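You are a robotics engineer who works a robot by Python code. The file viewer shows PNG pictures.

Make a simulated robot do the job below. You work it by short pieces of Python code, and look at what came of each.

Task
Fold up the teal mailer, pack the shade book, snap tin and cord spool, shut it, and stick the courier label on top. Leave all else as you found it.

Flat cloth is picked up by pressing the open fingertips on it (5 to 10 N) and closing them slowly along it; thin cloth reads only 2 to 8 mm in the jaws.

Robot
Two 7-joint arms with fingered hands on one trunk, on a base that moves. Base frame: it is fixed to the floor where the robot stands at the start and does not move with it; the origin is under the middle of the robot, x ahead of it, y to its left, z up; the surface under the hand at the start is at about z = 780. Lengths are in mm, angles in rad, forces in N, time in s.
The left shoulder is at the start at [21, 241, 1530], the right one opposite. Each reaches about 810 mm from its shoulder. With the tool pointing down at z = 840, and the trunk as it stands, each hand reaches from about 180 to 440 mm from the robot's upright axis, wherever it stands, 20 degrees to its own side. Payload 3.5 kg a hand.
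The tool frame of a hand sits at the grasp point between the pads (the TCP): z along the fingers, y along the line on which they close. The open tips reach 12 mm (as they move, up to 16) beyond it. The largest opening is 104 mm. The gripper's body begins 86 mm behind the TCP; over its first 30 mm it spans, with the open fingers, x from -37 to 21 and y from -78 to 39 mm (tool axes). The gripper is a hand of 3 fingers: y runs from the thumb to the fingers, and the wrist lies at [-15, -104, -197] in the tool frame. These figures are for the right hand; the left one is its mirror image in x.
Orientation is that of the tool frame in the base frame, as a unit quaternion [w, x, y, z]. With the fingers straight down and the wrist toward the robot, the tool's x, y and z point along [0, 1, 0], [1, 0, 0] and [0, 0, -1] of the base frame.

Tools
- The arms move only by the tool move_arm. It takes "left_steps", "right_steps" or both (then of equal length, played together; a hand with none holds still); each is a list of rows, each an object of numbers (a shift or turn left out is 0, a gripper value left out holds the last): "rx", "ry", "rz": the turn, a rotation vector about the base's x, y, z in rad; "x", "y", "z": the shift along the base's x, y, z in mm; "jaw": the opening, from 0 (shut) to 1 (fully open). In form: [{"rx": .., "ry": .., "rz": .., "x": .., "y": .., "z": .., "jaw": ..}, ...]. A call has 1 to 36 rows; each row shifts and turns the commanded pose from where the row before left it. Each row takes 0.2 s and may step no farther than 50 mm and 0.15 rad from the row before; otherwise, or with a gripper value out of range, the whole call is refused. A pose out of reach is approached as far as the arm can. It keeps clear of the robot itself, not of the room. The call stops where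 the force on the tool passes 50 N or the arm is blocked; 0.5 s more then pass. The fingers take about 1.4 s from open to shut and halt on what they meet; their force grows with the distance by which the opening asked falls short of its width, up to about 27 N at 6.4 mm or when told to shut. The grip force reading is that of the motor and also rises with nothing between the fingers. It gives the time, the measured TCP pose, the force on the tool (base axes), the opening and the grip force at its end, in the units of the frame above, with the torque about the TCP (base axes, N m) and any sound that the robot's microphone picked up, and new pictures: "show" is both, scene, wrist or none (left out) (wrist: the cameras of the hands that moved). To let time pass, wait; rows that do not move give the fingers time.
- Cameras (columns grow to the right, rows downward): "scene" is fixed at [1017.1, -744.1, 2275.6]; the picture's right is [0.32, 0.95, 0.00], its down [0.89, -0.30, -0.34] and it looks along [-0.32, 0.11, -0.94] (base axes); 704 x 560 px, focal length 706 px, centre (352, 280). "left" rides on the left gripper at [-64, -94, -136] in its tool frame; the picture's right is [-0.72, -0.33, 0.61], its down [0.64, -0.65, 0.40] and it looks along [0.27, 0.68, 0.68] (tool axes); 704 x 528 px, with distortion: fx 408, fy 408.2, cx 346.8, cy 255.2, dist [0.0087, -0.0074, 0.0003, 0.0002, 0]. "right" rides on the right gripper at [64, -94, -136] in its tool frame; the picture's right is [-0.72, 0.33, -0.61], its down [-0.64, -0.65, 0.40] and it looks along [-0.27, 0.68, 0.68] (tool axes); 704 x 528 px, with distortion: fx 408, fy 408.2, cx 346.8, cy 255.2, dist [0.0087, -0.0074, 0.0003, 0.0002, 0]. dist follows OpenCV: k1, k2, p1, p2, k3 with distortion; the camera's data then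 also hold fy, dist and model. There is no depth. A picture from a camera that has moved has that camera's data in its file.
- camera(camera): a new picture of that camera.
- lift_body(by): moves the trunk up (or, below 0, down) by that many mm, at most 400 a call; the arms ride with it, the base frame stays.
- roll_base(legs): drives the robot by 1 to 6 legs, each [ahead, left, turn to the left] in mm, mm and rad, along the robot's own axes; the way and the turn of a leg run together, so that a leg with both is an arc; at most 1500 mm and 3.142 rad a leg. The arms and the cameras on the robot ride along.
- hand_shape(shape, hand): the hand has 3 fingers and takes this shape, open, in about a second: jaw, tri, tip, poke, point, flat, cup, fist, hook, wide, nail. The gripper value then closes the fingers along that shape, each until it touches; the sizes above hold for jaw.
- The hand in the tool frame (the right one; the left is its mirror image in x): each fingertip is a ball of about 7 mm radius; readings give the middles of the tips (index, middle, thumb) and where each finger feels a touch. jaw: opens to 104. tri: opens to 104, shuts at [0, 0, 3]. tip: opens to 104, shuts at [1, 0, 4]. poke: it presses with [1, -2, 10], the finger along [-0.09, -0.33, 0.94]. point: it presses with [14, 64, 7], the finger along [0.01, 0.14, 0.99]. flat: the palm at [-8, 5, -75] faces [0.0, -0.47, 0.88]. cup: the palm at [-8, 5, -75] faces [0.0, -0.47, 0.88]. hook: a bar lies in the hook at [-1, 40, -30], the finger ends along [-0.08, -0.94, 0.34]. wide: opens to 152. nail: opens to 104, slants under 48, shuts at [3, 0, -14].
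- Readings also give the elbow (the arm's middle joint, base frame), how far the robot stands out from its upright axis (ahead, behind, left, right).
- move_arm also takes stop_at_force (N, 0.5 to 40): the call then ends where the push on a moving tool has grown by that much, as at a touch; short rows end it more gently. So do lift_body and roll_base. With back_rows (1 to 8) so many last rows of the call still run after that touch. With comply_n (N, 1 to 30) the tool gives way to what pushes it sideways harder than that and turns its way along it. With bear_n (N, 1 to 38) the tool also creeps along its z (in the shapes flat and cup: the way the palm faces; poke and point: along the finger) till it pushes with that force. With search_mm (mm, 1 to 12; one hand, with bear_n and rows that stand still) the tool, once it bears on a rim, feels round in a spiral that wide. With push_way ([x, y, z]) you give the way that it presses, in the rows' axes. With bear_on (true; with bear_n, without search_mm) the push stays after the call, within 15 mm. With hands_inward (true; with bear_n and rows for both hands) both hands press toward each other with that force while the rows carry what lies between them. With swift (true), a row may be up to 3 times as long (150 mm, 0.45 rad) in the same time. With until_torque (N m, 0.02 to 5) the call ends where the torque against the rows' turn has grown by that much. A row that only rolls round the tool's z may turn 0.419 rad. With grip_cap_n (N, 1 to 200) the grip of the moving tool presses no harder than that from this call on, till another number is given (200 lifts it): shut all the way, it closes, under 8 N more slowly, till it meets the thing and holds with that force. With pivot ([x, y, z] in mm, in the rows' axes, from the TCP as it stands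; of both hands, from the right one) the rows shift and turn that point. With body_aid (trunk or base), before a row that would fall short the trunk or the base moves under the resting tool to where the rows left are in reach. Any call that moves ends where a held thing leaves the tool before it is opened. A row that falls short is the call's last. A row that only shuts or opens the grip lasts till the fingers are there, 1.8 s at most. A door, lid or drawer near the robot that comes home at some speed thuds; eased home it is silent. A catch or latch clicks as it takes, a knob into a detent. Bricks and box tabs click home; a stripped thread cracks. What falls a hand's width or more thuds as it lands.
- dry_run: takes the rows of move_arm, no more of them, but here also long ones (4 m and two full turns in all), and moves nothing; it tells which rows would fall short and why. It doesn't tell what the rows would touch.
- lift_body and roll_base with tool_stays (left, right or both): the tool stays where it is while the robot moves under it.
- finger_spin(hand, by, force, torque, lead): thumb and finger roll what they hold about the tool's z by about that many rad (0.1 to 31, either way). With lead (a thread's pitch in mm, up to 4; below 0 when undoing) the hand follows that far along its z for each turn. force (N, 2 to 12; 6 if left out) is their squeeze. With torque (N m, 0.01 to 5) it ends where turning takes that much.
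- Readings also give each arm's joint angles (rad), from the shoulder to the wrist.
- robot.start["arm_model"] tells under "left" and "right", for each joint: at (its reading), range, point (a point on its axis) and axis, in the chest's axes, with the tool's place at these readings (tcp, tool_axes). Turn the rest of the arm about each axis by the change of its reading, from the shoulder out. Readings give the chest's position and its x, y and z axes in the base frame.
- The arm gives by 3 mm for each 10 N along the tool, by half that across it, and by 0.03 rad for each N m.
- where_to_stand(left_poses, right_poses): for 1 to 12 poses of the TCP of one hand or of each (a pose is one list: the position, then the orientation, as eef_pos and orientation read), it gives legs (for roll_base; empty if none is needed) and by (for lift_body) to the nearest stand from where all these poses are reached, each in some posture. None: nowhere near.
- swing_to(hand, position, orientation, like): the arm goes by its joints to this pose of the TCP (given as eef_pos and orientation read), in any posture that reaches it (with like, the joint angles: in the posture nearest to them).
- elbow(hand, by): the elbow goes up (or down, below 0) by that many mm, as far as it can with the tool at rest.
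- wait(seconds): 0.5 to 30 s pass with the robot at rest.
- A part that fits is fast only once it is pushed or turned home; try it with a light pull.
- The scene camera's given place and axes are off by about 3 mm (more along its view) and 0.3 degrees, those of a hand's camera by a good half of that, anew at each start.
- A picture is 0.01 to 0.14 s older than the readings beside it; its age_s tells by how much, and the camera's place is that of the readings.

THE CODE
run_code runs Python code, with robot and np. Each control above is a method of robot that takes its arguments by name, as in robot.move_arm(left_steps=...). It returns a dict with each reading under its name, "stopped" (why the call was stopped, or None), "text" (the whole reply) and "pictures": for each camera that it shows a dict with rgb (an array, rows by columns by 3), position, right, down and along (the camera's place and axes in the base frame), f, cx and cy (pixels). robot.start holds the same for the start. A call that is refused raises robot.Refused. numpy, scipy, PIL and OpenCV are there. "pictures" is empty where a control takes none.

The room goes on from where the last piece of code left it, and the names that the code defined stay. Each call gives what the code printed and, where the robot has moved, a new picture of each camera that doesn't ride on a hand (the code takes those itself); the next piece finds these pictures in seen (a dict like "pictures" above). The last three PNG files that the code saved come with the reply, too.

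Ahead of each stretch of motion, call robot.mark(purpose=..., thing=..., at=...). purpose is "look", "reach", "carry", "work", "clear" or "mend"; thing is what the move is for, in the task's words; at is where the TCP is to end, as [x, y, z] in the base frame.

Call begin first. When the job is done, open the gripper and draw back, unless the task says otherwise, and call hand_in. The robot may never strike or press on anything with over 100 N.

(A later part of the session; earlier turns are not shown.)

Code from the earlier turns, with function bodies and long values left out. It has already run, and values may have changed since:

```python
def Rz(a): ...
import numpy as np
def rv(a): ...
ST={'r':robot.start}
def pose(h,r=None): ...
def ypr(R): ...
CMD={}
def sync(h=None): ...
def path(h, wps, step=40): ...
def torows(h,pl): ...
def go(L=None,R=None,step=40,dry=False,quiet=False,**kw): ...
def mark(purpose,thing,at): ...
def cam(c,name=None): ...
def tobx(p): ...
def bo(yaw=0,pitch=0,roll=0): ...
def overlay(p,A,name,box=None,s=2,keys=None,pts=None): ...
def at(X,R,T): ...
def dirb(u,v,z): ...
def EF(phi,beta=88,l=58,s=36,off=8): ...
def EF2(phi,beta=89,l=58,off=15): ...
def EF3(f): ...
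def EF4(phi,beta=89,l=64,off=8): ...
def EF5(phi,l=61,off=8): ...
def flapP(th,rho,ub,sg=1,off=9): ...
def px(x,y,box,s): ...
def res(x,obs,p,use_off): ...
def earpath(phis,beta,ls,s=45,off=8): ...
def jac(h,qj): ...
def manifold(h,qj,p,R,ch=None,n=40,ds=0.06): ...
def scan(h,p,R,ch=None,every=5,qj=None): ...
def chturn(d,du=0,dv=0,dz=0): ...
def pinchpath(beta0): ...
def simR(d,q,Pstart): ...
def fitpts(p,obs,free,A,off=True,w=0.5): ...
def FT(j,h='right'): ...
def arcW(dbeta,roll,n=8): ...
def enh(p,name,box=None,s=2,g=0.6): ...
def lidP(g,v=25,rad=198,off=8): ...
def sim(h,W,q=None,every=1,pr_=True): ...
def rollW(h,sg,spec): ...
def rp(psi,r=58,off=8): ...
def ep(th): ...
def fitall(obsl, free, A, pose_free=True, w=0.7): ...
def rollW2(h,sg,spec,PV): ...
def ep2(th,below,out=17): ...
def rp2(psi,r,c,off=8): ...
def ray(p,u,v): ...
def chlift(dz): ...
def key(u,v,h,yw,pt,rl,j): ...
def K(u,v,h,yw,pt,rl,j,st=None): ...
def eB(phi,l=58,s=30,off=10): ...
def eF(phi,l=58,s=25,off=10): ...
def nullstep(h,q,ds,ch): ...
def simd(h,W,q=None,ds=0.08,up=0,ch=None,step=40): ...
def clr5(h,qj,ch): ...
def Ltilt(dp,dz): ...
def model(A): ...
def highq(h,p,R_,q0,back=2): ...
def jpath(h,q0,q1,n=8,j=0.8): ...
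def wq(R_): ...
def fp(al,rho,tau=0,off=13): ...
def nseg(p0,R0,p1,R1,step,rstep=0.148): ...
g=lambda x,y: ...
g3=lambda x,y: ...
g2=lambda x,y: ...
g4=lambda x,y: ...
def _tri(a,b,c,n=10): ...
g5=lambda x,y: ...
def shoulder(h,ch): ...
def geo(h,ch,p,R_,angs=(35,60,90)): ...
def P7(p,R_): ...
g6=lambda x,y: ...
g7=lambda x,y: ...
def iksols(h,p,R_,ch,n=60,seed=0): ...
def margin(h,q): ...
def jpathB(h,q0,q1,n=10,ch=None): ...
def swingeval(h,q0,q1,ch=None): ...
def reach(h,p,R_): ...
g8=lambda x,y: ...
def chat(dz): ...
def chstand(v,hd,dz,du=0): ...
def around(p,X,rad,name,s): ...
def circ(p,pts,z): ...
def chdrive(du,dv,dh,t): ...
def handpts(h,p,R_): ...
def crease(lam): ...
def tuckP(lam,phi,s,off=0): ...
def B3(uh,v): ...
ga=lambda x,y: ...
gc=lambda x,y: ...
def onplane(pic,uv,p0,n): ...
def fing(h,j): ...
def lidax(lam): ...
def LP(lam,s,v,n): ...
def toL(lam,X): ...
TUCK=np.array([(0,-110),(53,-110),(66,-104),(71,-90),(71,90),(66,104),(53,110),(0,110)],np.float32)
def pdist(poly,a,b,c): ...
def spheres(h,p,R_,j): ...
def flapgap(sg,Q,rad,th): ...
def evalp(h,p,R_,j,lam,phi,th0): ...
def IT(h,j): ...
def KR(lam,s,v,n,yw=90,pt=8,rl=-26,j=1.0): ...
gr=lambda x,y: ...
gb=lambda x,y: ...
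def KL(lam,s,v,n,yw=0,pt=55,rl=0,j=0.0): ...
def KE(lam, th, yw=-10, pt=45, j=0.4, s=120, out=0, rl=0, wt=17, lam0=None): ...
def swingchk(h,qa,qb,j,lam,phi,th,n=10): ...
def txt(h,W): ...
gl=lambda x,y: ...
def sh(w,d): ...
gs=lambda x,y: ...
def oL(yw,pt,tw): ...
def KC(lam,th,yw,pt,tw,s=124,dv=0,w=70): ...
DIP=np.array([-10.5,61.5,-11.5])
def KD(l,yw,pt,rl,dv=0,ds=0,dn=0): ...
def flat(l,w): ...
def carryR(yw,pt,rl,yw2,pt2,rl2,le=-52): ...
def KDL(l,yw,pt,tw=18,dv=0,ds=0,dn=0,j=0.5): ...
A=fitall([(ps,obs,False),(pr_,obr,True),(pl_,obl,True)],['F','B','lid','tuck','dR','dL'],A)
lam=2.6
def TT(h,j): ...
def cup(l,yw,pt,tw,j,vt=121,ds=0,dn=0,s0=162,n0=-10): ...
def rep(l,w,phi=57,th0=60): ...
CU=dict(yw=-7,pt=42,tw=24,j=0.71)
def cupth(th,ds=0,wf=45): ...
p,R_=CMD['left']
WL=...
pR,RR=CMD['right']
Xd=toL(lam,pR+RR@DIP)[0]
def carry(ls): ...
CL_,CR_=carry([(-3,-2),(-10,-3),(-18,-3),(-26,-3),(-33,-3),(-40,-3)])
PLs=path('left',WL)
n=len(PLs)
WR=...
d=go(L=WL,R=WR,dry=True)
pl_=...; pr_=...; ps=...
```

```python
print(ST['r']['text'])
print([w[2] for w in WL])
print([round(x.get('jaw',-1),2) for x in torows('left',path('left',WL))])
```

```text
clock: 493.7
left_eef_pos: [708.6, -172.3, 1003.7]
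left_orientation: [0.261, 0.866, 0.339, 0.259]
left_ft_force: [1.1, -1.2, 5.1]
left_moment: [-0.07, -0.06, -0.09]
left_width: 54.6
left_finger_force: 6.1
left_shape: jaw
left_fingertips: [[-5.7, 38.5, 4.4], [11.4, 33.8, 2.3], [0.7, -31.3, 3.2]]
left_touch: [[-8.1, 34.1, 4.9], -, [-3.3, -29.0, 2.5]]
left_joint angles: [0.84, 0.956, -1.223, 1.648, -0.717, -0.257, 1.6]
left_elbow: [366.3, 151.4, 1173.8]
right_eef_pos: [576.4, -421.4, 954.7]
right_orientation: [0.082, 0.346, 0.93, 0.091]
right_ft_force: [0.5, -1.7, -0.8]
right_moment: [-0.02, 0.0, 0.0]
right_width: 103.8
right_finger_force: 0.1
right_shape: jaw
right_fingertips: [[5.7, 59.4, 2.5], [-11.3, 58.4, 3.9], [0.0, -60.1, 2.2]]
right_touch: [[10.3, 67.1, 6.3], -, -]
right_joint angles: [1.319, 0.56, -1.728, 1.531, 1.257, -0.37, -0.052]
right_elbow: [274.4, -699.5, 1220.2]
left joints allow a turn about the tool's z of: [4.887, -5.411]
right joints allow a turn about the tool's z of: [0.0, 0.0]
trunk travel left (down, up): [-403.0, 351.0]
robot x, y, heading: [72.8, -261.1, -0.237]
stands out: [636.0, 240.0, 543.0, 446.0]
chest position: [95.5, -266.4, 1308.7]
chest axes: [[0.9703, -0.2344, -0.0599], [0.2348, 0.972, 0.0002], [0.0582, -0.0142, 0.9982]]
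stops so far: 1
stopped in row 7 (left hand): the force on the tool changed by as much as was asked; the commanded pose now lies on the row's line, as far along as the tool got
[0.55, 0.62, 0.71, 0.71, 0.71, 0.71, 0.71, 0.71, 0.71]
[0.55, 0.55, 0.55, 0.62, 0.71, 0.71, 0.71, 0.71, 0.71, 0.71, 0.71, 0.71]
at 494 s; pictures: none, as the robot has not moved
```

```python
gs=lambda x,y:px(x,y,(400,200),4)
obs=[(('B',0),gs(192,466)),(('B',3),gs(634,437)),(('F',2),gs(616,100)),(('F',1),gs(170,134)),(('tuck',0),gs(297,367)),(('tuck',3),gs(335,219))]
obr=[(('oR',1),gr(366,632)),(('dR',3),gr(500,402)),(('lid',2),gr(654,77)),(('dL',4),gr(542,13)),(('dL',3),gr(458,89)),(('F',1),gr(18,455)),(('F',2),gr(174,40)),(('dR',0),gr(486,553)),(('B',3),gr(372,282))]
obl=[(('dL',4),gl(586,565)),(('dL',3),gl(848,729)),(('lid',2),gl(480,500)),(('lid',1),gl(810,2))]
A.update(lid=0,dR=95,dL=95)
A=fitall([(ps,obs,False),(pr_,obr,True),(pl_,obl[:3],True)],['F','B','lid','tuck','dR','dL'],A)
lam=90-A['B']-A['lid'];HB=(tobx(model(A)['lid'][0])-[0,0,781.2])[[0,2]];print('lam',lam,HB)
pRr,RRr=pose('right');pLl,RLl=pose('left');rr=ST['r']
def touches():
    rr=ST['r']
    for h in ('left','right'):
        p,R_=pose(h);print(h,'touch',[toL(lam,p+R_@np.array(t))[0].round(1).tolist() if t else None for t in rr.get(h+'_touch',[])],'tips',toL(lam,p+np.array(rr[h+'_fingertips'])@R_.T).round(1).tolist())
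touches()
overlay(ps,A,'s.png',(400,200,660,340),4,keys=['lid','tuck','dR','dL','F','B']);overlay(pl_,A,'l.png',s=1.5,keys=['lid','tuck','dR','dL','oL']);overlay(pr_,A,'r.png',s=1.6,keys=['lid','tuck','dR','dL','oR','F','B'])
```

```text
c [-71.2 280.2] yaw 3.56 {'F': 86.1, 'B': 82.7, 'lid': 2.0, 'tuck': 60.0, 'dR': 101.8, 'dL': 90.1} off [ 1.3 -0.8 -2.3  2.4 -0.3  2.7] res [ 1.   1.1 -0.2 -1.3 -0.6  0.3  0.5  1.1 -0.9  1.2 -0.8  0.8  0.9 -0.6
 -1.6 -0.1 -0.5 -0.5 -0.   1.   0.7 -0.2 -0.3  0.  -0.8 -0.4 -0.5  1.5
 -0.9  0.2  0.5  0.2  1.3  1.7 -0.2  1.9  0.1 -0.1  0.5  0.2 -0.4  0.3]
lam 5.320275872573982 [90.83880403 76.3688283 ]
left touch [[162.1, 81.5, 3.5], None, [122.4, 118.0, 36.5]] tips [[166.2, 81.3, 0.5], [169.7, 98.5, -2.7], [121.6, 122.5, 35.5]]
right touch [[99.6, -102.6, 66.3], None, None] tips [[101.9, -112.1, 66.5], [103.2, -120.6, 51.8], [71.4, -218.8, 111.0]]
at 494 s; pictures: s.png, l.png, r.png
```

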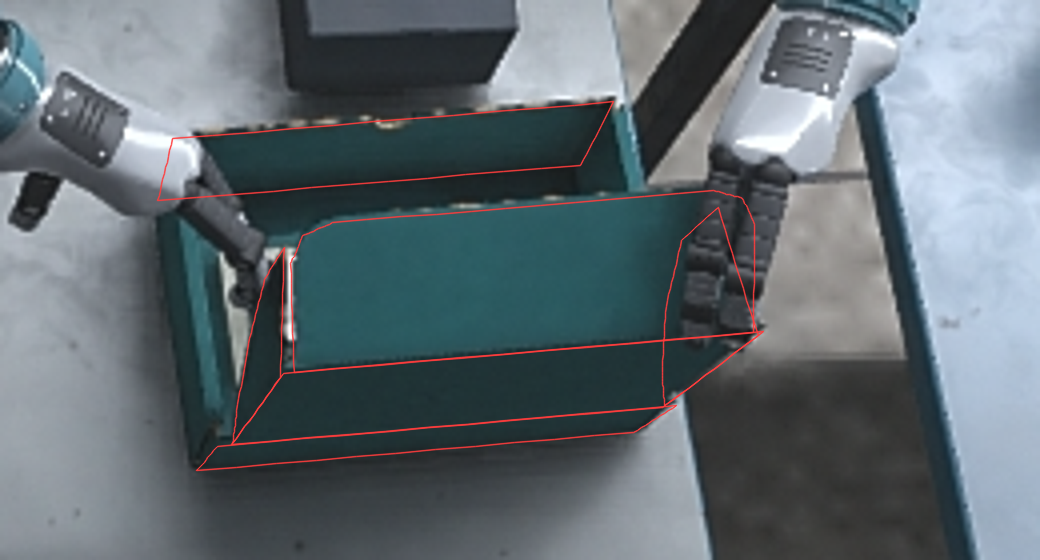

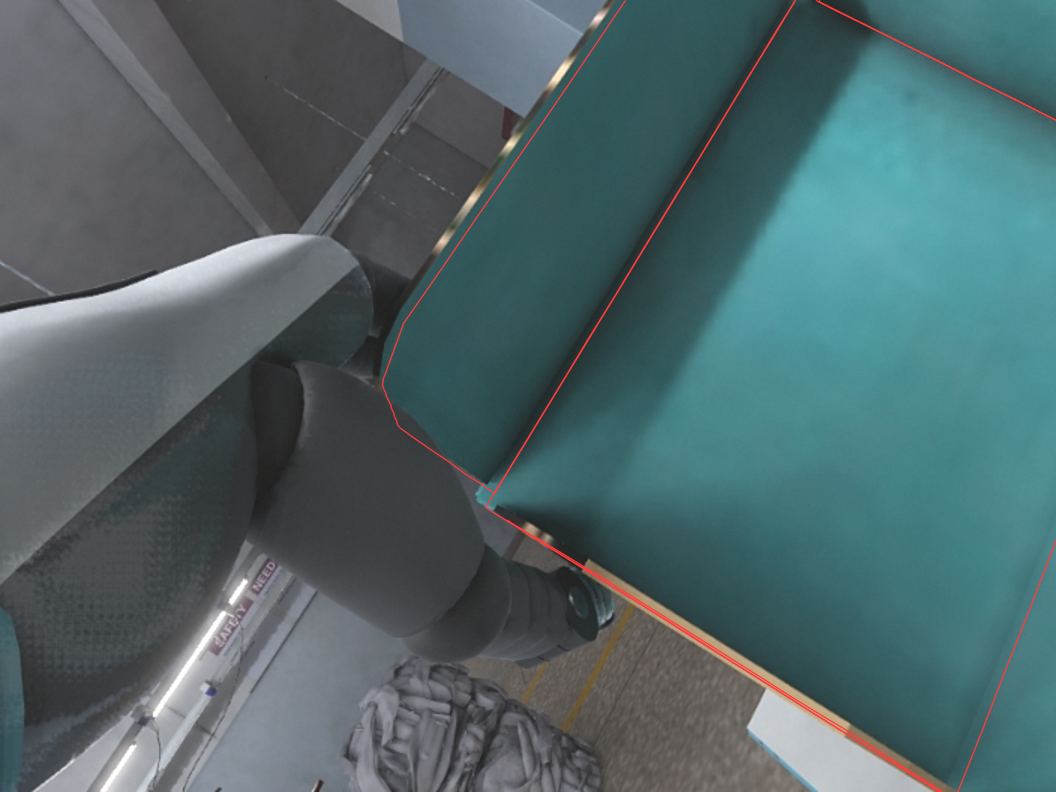

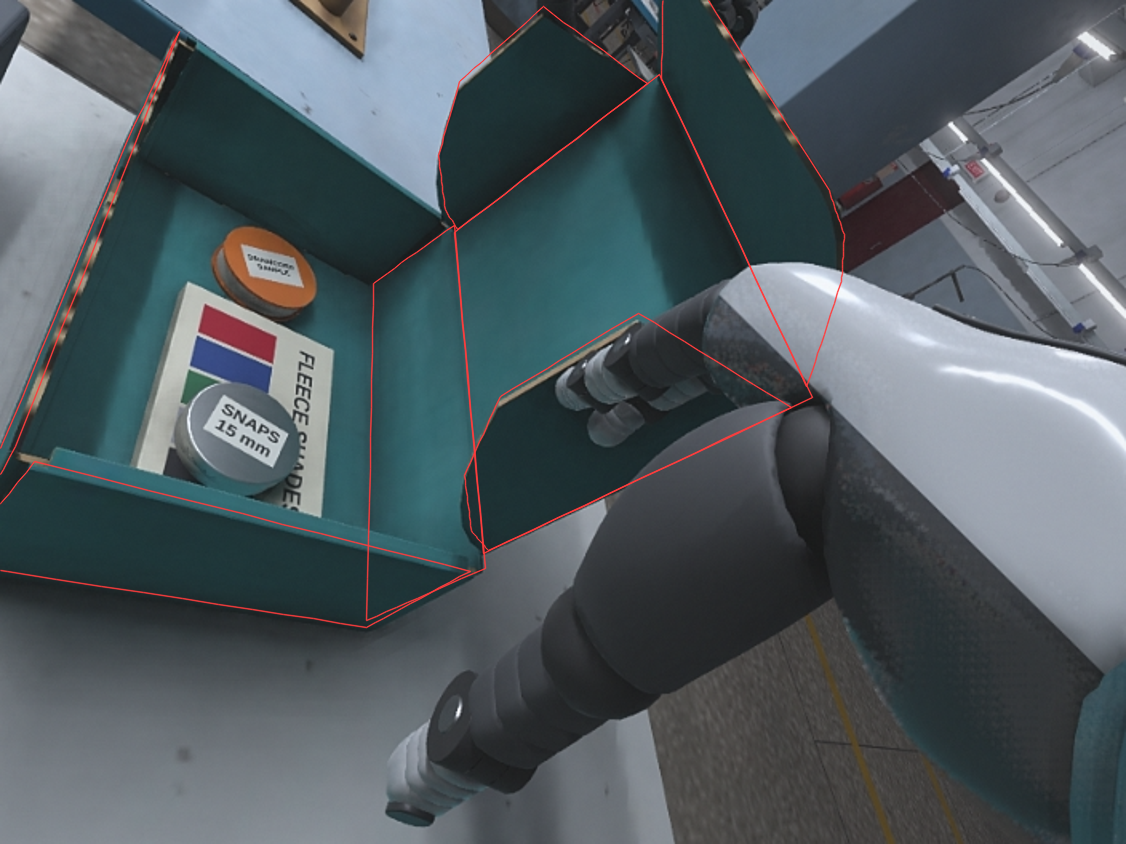

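```python
sync();pC,RC=CMD['left'];RL0=RC.copy();lam0=lam;Xi=toL(lam,pC+RC@IT('left',0.5))[0];print(Xi)
pC,RC=CMD['right'];RR0=RC.copy();Xr=toL(lam,pC+RC@IT('right',1))[0];print(Xr,ypr(RC))
def cL(l,dp,j=0.58,dv=-1.5,ds=0,dn=0):
    R_=rv(dirb(0,-1,0)*np.radians(dp))@RL0;return (at(LP(l,Xi[0]+ds,Xi[1]+dv,Xi[2]+dn),R_,IT('left',j)),R_,j)
def cR(l,pt,dv,dn,yw=62,ds=0):
    R_=bo(yw,pt,-5);return (at(LP(l,Xr[0]+ds,Xr[1]+dv,Xr[2]+dn),R_,IT('right',1)),R_,1.0)
S1=[(4,1,13,-1,0),(-2,5.5,12,-2,-1),(-9,11,11,-3,-2),(-16,16,9,-3,-3)];S2=[(-23,21,8,-3,-4),(-29,24,7,-3,-4),(-35,25,6,-6,-4),(-41,26,5,-12,-4)]
WL=[cL(l,dp,ds=-0.5) for l,dp,*_ in S1+S2];WR=[cR(l,pt,dv,dn) for l,dp,pt,dv,dn in S1+S2]
for s_,wl,wr in zip(S1+S2,WL,WR): print(s_[0],rep(s_[0],wl,60,85),'\n    R',evalp('right',*wr,s_[0],60,80)[1])
print(txt('left',WL),txt('right',WR));simd('right',WR,ds=0.03);sim('left',WL,every=2)
print(len(path('left',WL[:4])),len(path('right',WR[:4])))
```

```text
[163.11975171  84.63389302   3.29458031]
[ 100.70704792 -112.30803776   65.00308954] [65.7 13.1 -5.1]
4 idx [163.  83.   3.] mid [168.  97.  -3.] th [114. 126.  43.] | tuckgap tip -7.0 shank -3.2 mid 0.6 thumb 41 palm 16 | th 88 gap 0.4 by t23 s 132 w 61 | tuck -7.0 i36 lid -3.6 i36 box 109 t36 
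    R th 100 gap 1.1 by i36 s 101 w 64 | tuck 28.8 m11 lid 43.2 m36 box 97 i36
-2 idx [163.  83.   3.] mid [167.  97.  -4.] th [115. 126.  44.] | tuckgap tip -7.0 shank -2.7 mid 0.5 thumb 40 palm 17 | th 88 gap 0.4 by t23 s 133 w 61 | tuck -7.0 i36 lid -3.6 i36 box 106 t36 
    R th 99 gap 0.8 by i36 s 101 w 63 | tuck 26.0 m10 lid 40.9 m24 box 91 i36
-9 idx [163.  83.   3.] mid [167.  97.  -4.] th [116. 126.  45.] | tuckgap tip -7.0 shank -2.3 mid 0.4 thumb 39 palm 17 | th 88 gap 0.4 by t24 s 133 w 60 | tuck -7.0 i36 lid -3.6 i36 box 100 t36 
    R th 98 gap 0.6 by i36 s 101 w 62 | tuck 23.5 m10 lid 36.8 m12 box 82 i36
-16 idx [163.  83.   3.] mid [167.  97.  -4.] th [118. 126.  47.] | tuckgap tip -7.0 shank -1.7 mid 0.3 thumb 37 palm 18 | th 88 gap 0.4 by t26 s 132 w 59 | tuck -7.0 i36 lid -3.6 i36 box 92 t36 
    R th 98 gap 0.4 by i36 s 101 w 61 | tuck 20.3 m9 lid 29.1 m12 box 72 i36
-23 idx [163.  83.   3.] mid [167.  97.  -4.] th [119. 126.  48.] | tuckgap tip -7.0 shank -1.1 mid 0.1 thumb 35 palm 20 | th 88 gap 0.3 by t27 s 133 w 59 | tuck -7.0 i36 lid -3.6 i36 box 83 t36 
    R th 98 gap 0.3 by i36 s 101 w 60 | tuck 18.5 m8 lid 22.3 m12 box 61 i36
-29 idx [163.  83.   3.] mid [166.  97.  -4.] th [122. 126.  50.] | tuckgap tip -7.0 shank -0.2 mid -0.1 thumb 33 palm 22 | th 88 gap 0.3 by t36 s 122 w 51 | tuck -7.0 i36 lid -3.6 i36 box 74 t36 
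    R th 99 gap 0.2 by m12 s 140 w 26 | tuck 17.5 m8 lid 17.6 m12 box 51 i36
-35 idx [163.  83.   3.] mid [166.  97.  -4.] th [126. 126.  54.] | tuckgap tip -7.0 shank 1.2 mid -0.5 thumb 29 palm 26 | th 88 gap 0.1 by t36 s 126 w 54 | tuck -7.0 i36 lid -3.6 i36 box 64 t36 
    R th 95 gap 0.1 by i36 s 101 w 60 | tuck 19.4 m8 lid 14.2 m12 box 40 i36
-41 idx [163.  83.   3.] mid [165.  97.  -5.] th [131. 126.  57.] | tuckgap tip -7.0 shank 2.5 mid -0.9 thumb 25 palm 31 | th 88 gap 0.0 by t36 s 131 w 57 | tuck -7.0 i36 lid -3.6 i36 box 53 t36 
    R th 90 gap 0.8 by i36 s 101 w 61 | tuck 24.2 m8 lid 13.3 m12 box 28 i36
every row is in reach every row is in reach
clr,elz,wr_u,err [(81, 1217, -111, 0), (74, 1211, -120, 0), (65, 1203, -129, 0), (59, 1196, -137, 0), (49, 1188, -144, 0), (41, 1180, -149, 0), (33, 1173, -154, 0), (24, 1168, -157, 0)] [ 1.08  0.58 -1.57  1.63  0.93 -0.57  0.1 ]
0 [ 77. 107. 219.] camB [-177.  391. 1020.] el [-426.  601. 1168.] toOther 325 sw 434 clr 463 e 0 [ 0.78  0.96 -1.17  1.66 -0.79 -0.26  1.63]
2 [ 44. 107. 213.] camB [-211.  389.  983.] el [-477.  590. 1121.] toOther 319 sw 422 clr 461 e 0 [ 0.39  0.9  -0.82  1.72 -1.46 -0.28  1.99]
4 [ 10. 107. 199.] camB [-240.  387.  938.] el [-495.  589. 1114.] toOther 318 sw 430 clr 461 e 0 [ 0.31  0.91 -0.91  1.68 -1.88 -0.57  2.28]
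6 [-17. 107. 181.] camB [-264.  385.  909.] el [-506.  586. 1108.] toOther 321 sw 438 clr 460 e 0 [ 0.25  0.9  -0.96  1.64 -1.99 -0.73  2.32]
7 [-30. 107. 170.] camB [-276.  385.  895.] el [-511.  584. 1104.] toOther 325 sw 443 clr 460 e 0 [ 0.23  0.89 -0.98  1.61 -2.03 -0.79  2.34]
4 4
at 494 s; pictures: scene
```

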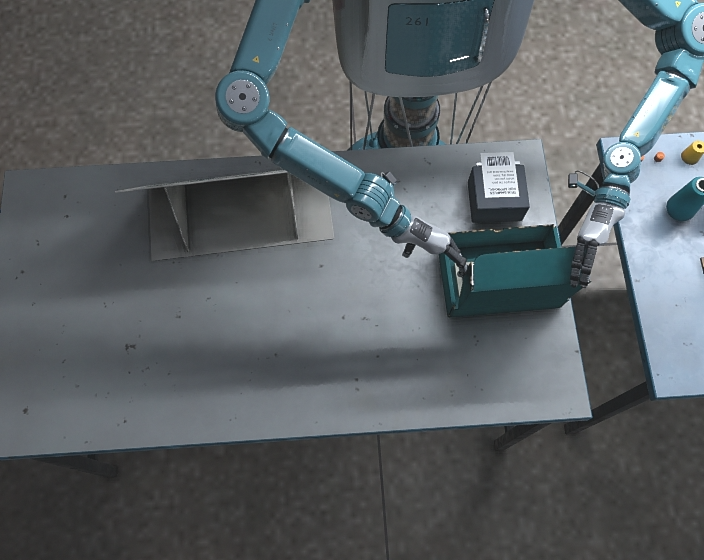

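```python
def cL(l,dp,j=0.58,dv=-1.5,ds=0,dn=0,tw=-4):
    R_=rv(dirb(0,-1,0)*np.radians(dp))@RL0@Rz(np.radians(tw));return (at(LP(l,Xi[0]+ds,Xi[1]+dv,Xi[2]+dn),R_,IT('left',j)),R_,j)
WL=[cL(l,dp,ds=0,dv=-1) for l,dp,*_ in S1+S2]
print(rep(-16,WL[3],60,85))
mark('work','teal mailer: lid',WL[-1][0])
r=go(L=WL[:4],R=WR[:4],stop_at_force=12)
ps=cam('scene');pl_=cam('left');pr_=cam('right');A.update(dL=93,dR=98,lid=90-A['B']+16);lam=-16;touches()
overlay(ps,A,'s.png',(400,200,660,340),4,keys=['lid','tuck','dR','dL','F','B']);overlay(pl_,A,'l.png',s=1.5,keys=['lid','tuck','dR','dL','oL']);overlay(pr_,A,'r.png',s=1.6,keys=['lid','tuck','dR','dL','oR'])
```

```text
idx [163.  84.   3.] mid [167.  98.  -3.] th [117. 122.  49.] | tuckgap tip -6.6 shank -1.2 mid -0.3 thumb 37 palm 19 | th 93 gap 0.7 by t36 s 117 w 49 | tuck -6.6 i36 lid -3.2 i36 box 91 t36
t 496.8 stopped: None {}
L [-52.7 387.5 984.6] ypr [-16.9  56.2  19.2] F [0.3 2.1 3.9] w 58.5 gf 0.0 jaw el [-486.  590. 1118.] clr 453
   tips [[-32.3, 363.1, 1015.5], [-31.6, 382.4, 1014.0], [-66.6, 402.4, 955.5]] q [0.36, 0.92, -0.92, 1.72, -1.61, -0.49, 2.15]
R [-82.1 109.9 931.7] ypr [65.7  9.1 -5. ] F [-1.1 -2.4 -0.5] w 103.8 gf 0.1 jaw el [-260. -245. 1203.] clr 61
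   tips [[-64.4, 168.2, 939.3], [-48.4, 158.6, 938.1], [-105.5, 55.7, 920.0]] q [1.25, 0.58, -1.7, 1.63, 1.03, -0.47, 0.13]
   extra {'left_touch': [[-9.0, 38.6, -0.8], None, [-4.8, -33.0, 3.1]], 'right_touch': [[10.9, 67.3, 6.0], None, None], "left joints allow a turn about the tool's z of": [1.745, -2.793], "right joints allow a turn about the tool's z of": [2.443, 0.0], 'stops so far': 1}
left touch [[163.4, 80.7, 8.2], None, [115.8, 116.2, 48.7]] tips [[164.7, 80.3, 1.5], [162.8, 99.6, 0.0], [115.8, 121.7, 48.6]]
right touch [[99.9, -104.5, 65.8], None, None] tips [[103.6, -112.2, 64.9], [98.2, -122.9, 50.4], [98.3, -222.0, 116.3]]
at 497 s; pictures: scene, s.png, l.png, r.png
```

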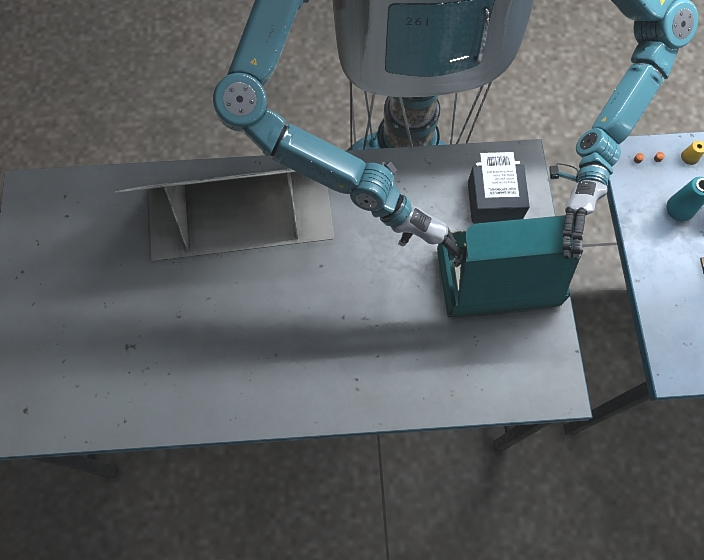

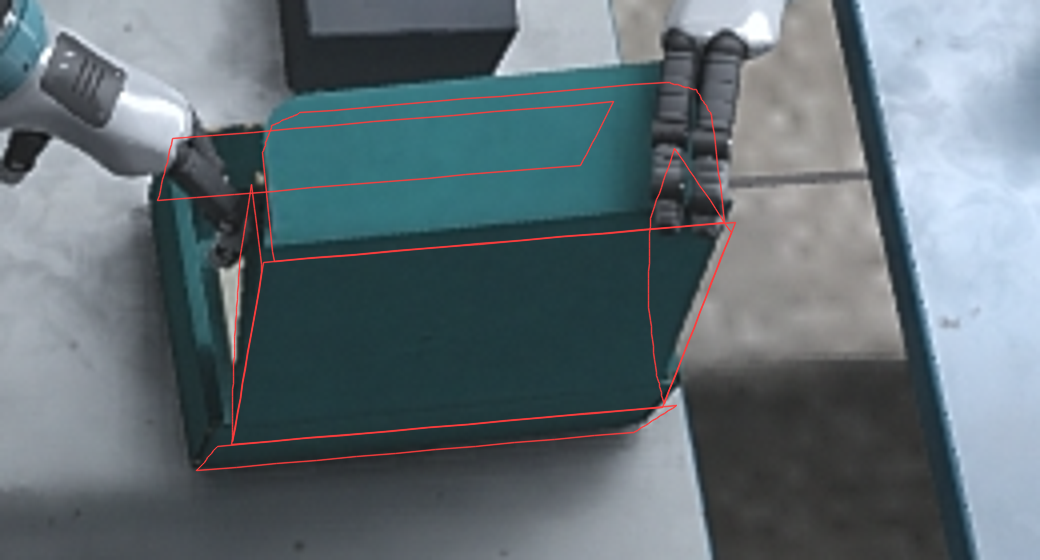

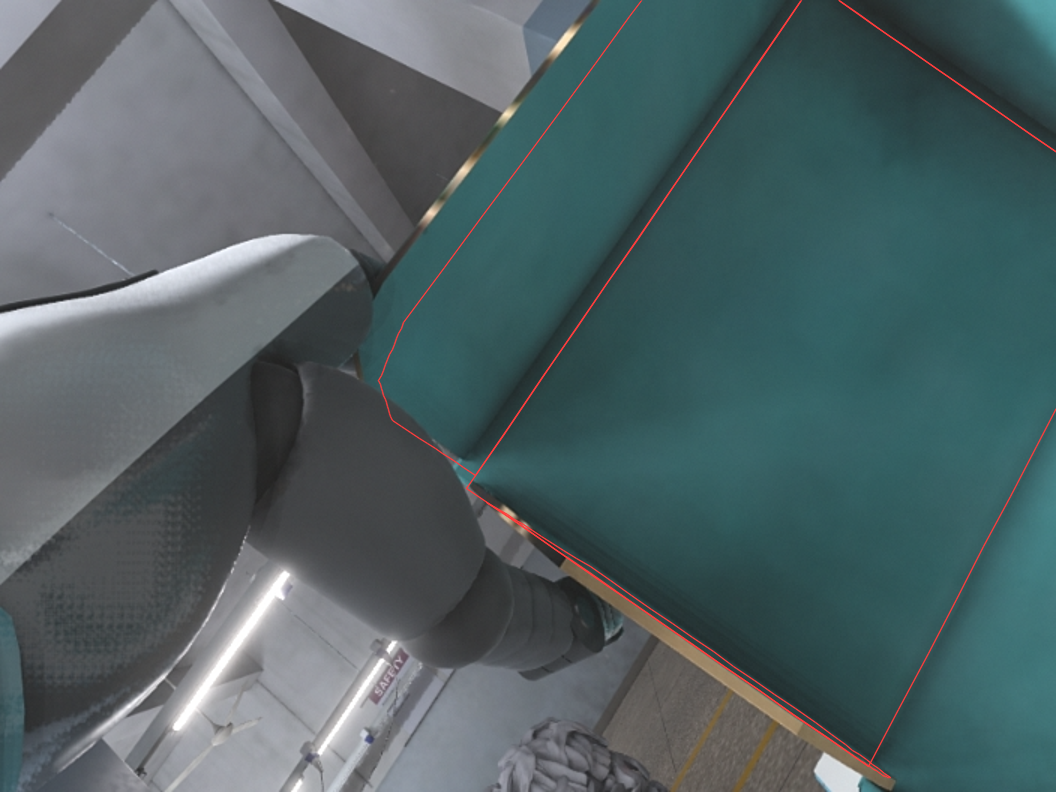

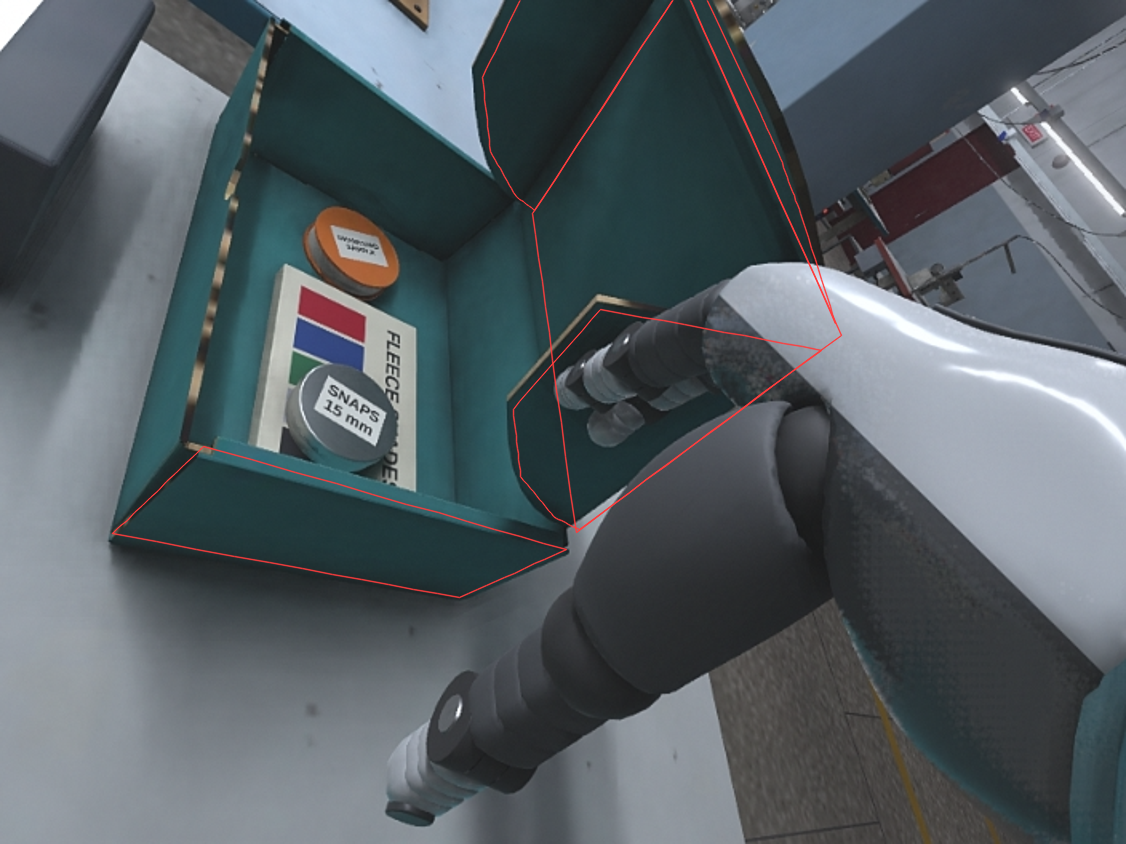

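```python
obs=[(('B',0),gs(196,465)),(('B',3),gs(634,434)),(('tuck',0),gs(272,246)),(('tuck',3),gs(302,97))]
obr=[(('oR',1),gr(458,597)),(('oR',0),gr(112,541)),(('dR',3),gr(510,396)),(('dR',4),gr(598,299)),(('dL',3),gr(474,67)),(('F',1),gr(188,446)),(('F',2),gr(270,19)),(('B',3),gr(446,261))]
obl=[(('dL',4),gl(564,564)),(('dL',3),gl(803,729)),(('lid',2),gl(458,470))]
A.update(B=88,lid=20)
A=fitall([(ps,obs,False),(pr_,obr,True),(pl_,obl,True)],['F','B','lid','tuck','dR','dL'],A)
lam=90-A['B']-A['lid'];HB=(tobx(model(A)['lid'][0])-[0,0,781.2])[[0,2]];print('lam',lam,HB);touches()
enh(pr_,'r.png',box=(270,0,400,170),s=5,g=0.5);enh(pl_,'l.png',box=(480,420,704,528),s=5,g=0.7);enh(pr_,'r2.png',box=(290,230,420,380),s=6,g=0.5)
```

```text
c [-73.8 278.4] yaw 4.36 {'F': 86.3, 'B': 86.0, 'lid': 19.3, 'tuck': 47.3, 'dR': 102.1, 'dL': 88.5} off [ 1.6 -0.3 -0.6  0.2 -1.5  2.6] res [-0.2  0.9 -0.8 -2.4 -0.3  1.8 -0.2  1.2  1.1 -0.2 -0.4  0.5  0.8 -0.
  0.4 -0.4  0.6 -0.1 -0.7 -0.2 -0.9 -0.3 -1.1  1.9  0.  -0.1  0.2  0.1
 -1.   1.8  0.3 -0.2  0.   0.3 -0.3  0.8]
lam -15.327642903406005 [86.36094315 76.81315179]
left touch [[160.6, 81.7, 2.2], None, [112.5, 117.6, 41.7]] tips [[162.1, 81.3, -4.5], [160.1, 100.5, -6.2], [112.4, 123.1, 41.6]]
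right touch [[97.2, -102.9, 61.6], None, None] tips [[100.9, -110.7, 60.9], [95.8, -121.5, 46.5], [95.5, -219.7, 113.7]]
at 497 s; pictures: r.png, l.png, r2.png
```

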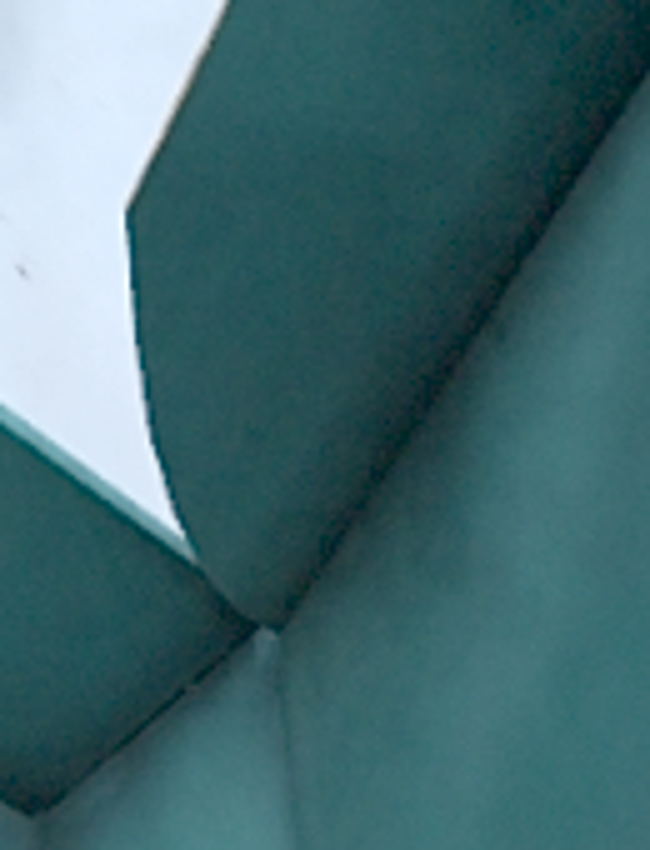

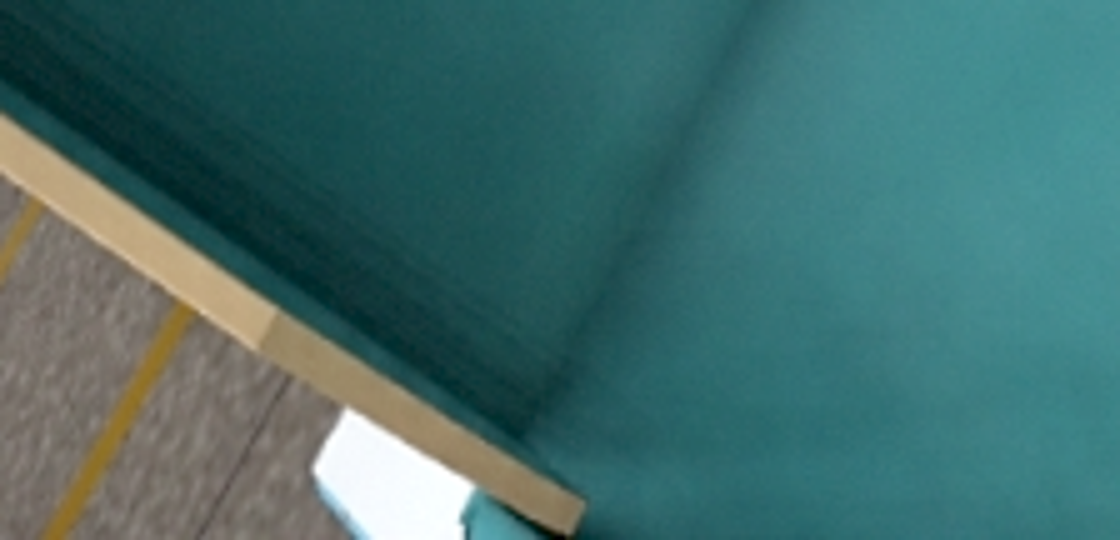

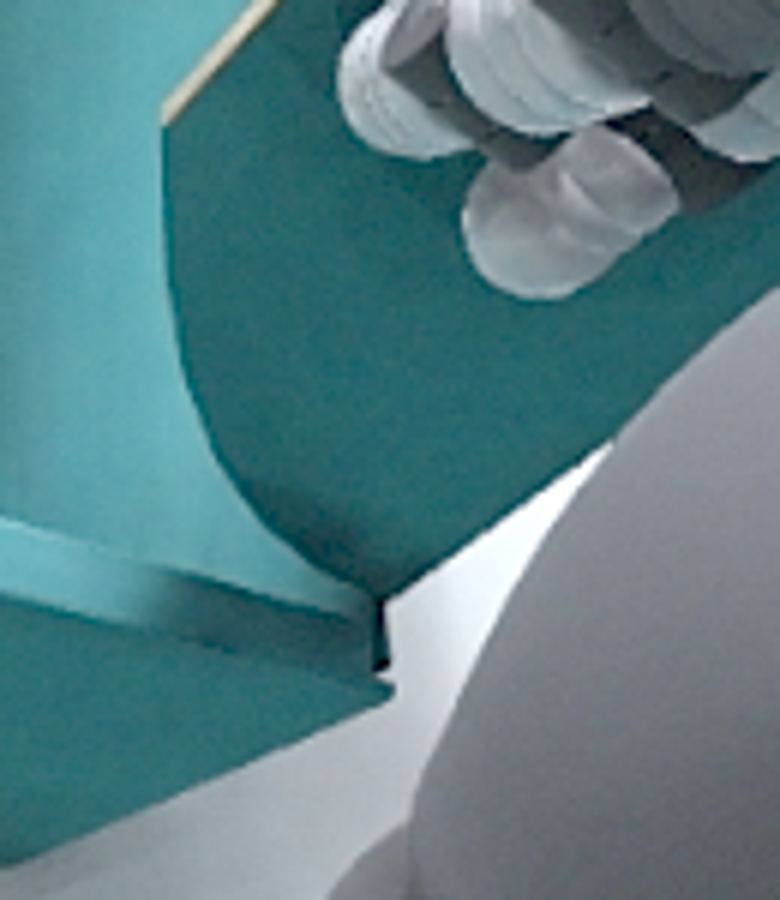

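```python
pC,RC=CMD['left'];RL0=RC.copy();Xi=toL(lam,pC+RC@IT('left',0.58))[0];print(Xi)
pC,RC=CMD['right'];Xr=toL(lam,pC+RC@IT('right',1))[0];print(Xr)
S2=[(-18,2,8.5,0,0),(-24,6,8,-1,0),(-30,9,7,-2,0),(-36,10,6,-4,-2),(-41,11,5,-7,-5)]
WL=[cL(l,dp,dv=-0.5,tw=-3.5,ds=-0.5) for l,dp,*_ in S2];WR=[cR(l,pt,dv,dn,yw=61.5) for l,dp,pt,dv,dn in S2]
WL=[(w[0],w[1],None) for w in WL]
for s_,wl,wr in zip(S2,WL,WR): print(s_[0],rep(s_[0],(wl[0],wl[1],.58),50,85),'\n    R',evalp('right',*wr,s_[0],50,80)[1])
simd('right',WR,ds=0.03);sim('left',WL,every=2)
d=go(L=WL,R=WR,dry=True)
if 'every row is in reach' in d['text'] and 'short' not in d['text']:
    r=go(L=WL,R=WR,stop_at_force=9)
    ps=cam('scene');pl_=cam('left');pr_=cam('right');lam=-41;A.update(dL=91,dR=95,lid=90-A['B']-lam,tuck=50);touches()
    overlay(ps,A,'s.png',(400,180,660,340),4,keys=['lid','tuck','F','B']);overlay(pl_,A,'l.png',s=1.5,keys=['lid','tuck','dR','dL','oL']);overlay(pr_,A,'r.png',s=1.6,keys=['lid','tuck','dR','dL','oR'])
```

```text
[160.44308946  84.61088072  -2.69430346]
[  98.08227713 -113.76127911   57.96492306]
-18 idx [160.  84.  -3.] mid [163.  99.  -9.] th [112. 119.  45.] | tuckgap tip -5.9 shank -5.7 mid 1.0 thumb 46 palm 10 | th 97 gap 0.4 by t36 s 112 w 44 | tuck -5.9 i35 lid -5.9 i35 box 85 t36 
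    R th 100 gap 0.3 by i36 s 98 w 57 | tuck 22.2 m8 lid 23.1 m12 box 68 i36
-24 idx [160.  84.  -3.] mid [163.  99.  -9.] th [114. 119.  46.] | tuckgap tip -5.8 shank -3.2 mid 1.0 thumb 44 palm 10 | th 97 gap 0.6 by t36 s 114 w 45 | tuck -5.8 i35 lid -5.8 i35 box 78 t36 
    R th 99 gap 0.3 by i36 s 98 w 57 | tuck 21.1 m8 lid 18.6 m12 box 59 i36
-30 idx [160.  84.  -3.] mid [162.  99.  -9.] th [117. 119.  49.] | tuckgap tip -5.7 shank -2.1 mid 1.0 thumb 41 palm 11 | th 96 gap 0.1 by t36 s 117 w 48 | tuck -5.7 i35 lid -5.7 i35 box 69 t36 
    R th 99 gap 0.1 by m12 s 137 w 22 | tuck 20.1 m8 lid 14.2 m12 box 49 i36
-36 idx [160.  84.  -3.] mid [162.  99.  -9.] th [121. 119.  52.] | tuckgap tip -5.6 shank -0.6 mid 1.0 thumb 36 palm 14 | th 96 gap 0.5 by t36 s 121 w 51 | tuck -5.6 i36 lid -5.6 i36 box 60 t36 
    R th 98 gap 0.1 by m12 s 133 w 16 | tuck 19.6 m8 lid 8.8 m12 box 39 i36
-41 idx [160.  84.  -3.] mid [161.  99.  -9.] th [125. 119.  55.] | tuckgap tip -5.6 shank 0.6 mid 1.0 thumb 32 palm 17 | th 96 gap 0.7 by t36 s 125 w 54 | tuck -5.6 i36 lid -5.6 i36 box 51 t36 
    R th 93 gap 0.0 by i36 s 98 w 53 | tuck 20.3 m8 lid 4.9 m12 box 32 i36
clr,elz,wr_u,err [(58, 1201, -139, 0), (49, 1193, -146, 0), (41, 1186, -151, 0), (34, 1180, -153, 0), (30, 1176, -154, 0)] [ 1.12  0.58 -1.62  1.62  0.95 -0.56  0.11]
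0 [ 22. 104. 202.] camB [-233.  368.  954.] el [-489.  586. 1111.] toOther 311 sw 424 clr 442 e 0 [ 0.33  0.89 -0.92  1.71 -1.66 -0.58  2.19]
2 [ -5. 104. 187.] camB [-256.  367.  917.] el [-500.  580. 1102.] toOther 309 sw 438 clr 441 e 0 [ 0.28  0.87 -0.99  1.64 -1.88 -0.78  2.31]
4 [-29. 104. 170.] camB [-278.  365.  894.] el [-509.  576. 1096.] toOther 312 sw 445 clr 440 e 0 [ 0.23  0.85 -1.02  1.6  -1.96 -0.89  2.34]
left pred clr [442, 442, 441, 441, 440] maxerr 0 elbow [-509.  576. 1096.] q [ 0.23  0.85 -1.02  1.6  -1.96 -0.89  2.34] sh-wr 445
right pred clr [59, 51, 43, 38, 35] maxerr 0 elbow [-269. -242. 1189.] q [ 1.19  0.57 -1.71  1.62  0.94 -0.51  0.18] sh-wr 441
5 rows; every row is in reach
left fingertips at the last pose, as now bent (base frame): [[604.0, -174.0, 980.0], [610.0, -156.0, 979.0], [592.0, -133.0, 914.0]]
right fingertips at the last pose, as now bent (base frame): [[554.0, -368.0, 900.0], [567.0, -381.0, 899.0], [481.0, -463.0, 890.0]]
t 500.1 stopped: None {}
L [-110.4  381.1  947.6] ypr [-11.7  67.4  19.8] F [-0.3  1.5  1.2] w 58.6 gf 0.1 jaw el [-507.  575. 1097.] clr 443
   tips [[-95.2, 360.0, 981.3], [-94.8, 377.6, 980.5], [-118.7, 395.3, 915.2]] q [0.24, 0.86, -1.03, 1.6, -1.94, -0.88, 2.34]
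R [-101.9  100.7  897.6] ypr [66.1  5.2 -5. ] F [-0.3 -0.6  0.2] w 103.8 gf 0.1 jaw el [-270. -243. 1190.] clr 34
   tips [[-83.7, 157.5, 901.1], [-68.0, 149.7, 900.0], [-125.5, 45.9, 890.0]] q [1.18, 0.58, -1.7, 1.63, 0.94, -0.51, 0.18]
   extra {'left_touch': [[-9.2, 39.6, -6.3], None, [-5.1, -32.7, 3.8]], 'right_touch': [[10.7, 67.6, 5.0], None, None], "left joints allow a turn about the tool's z of": [4.363, -3.491], "right joints allow a turn about the tool's z of": [2.443, -0.175], 'stops so far': 1}
left touch [[166.5, 81.6, 3.8], None, [123.9, 113.3, 54.1]] tips [[159.6, 82.9, -4.2], [157.9, 100.5, -5.1], [123.4, 120.0, 54.7]]
right touch [[99.1, -110.3, 53.4], None, None] tips [[101.7, -119.9, 51.3], [91.0, -128.8, 40.7], [126.2, -227.9, 96.5]]
at 500 s; pictures: scene, s.png, l.png, r.png
```

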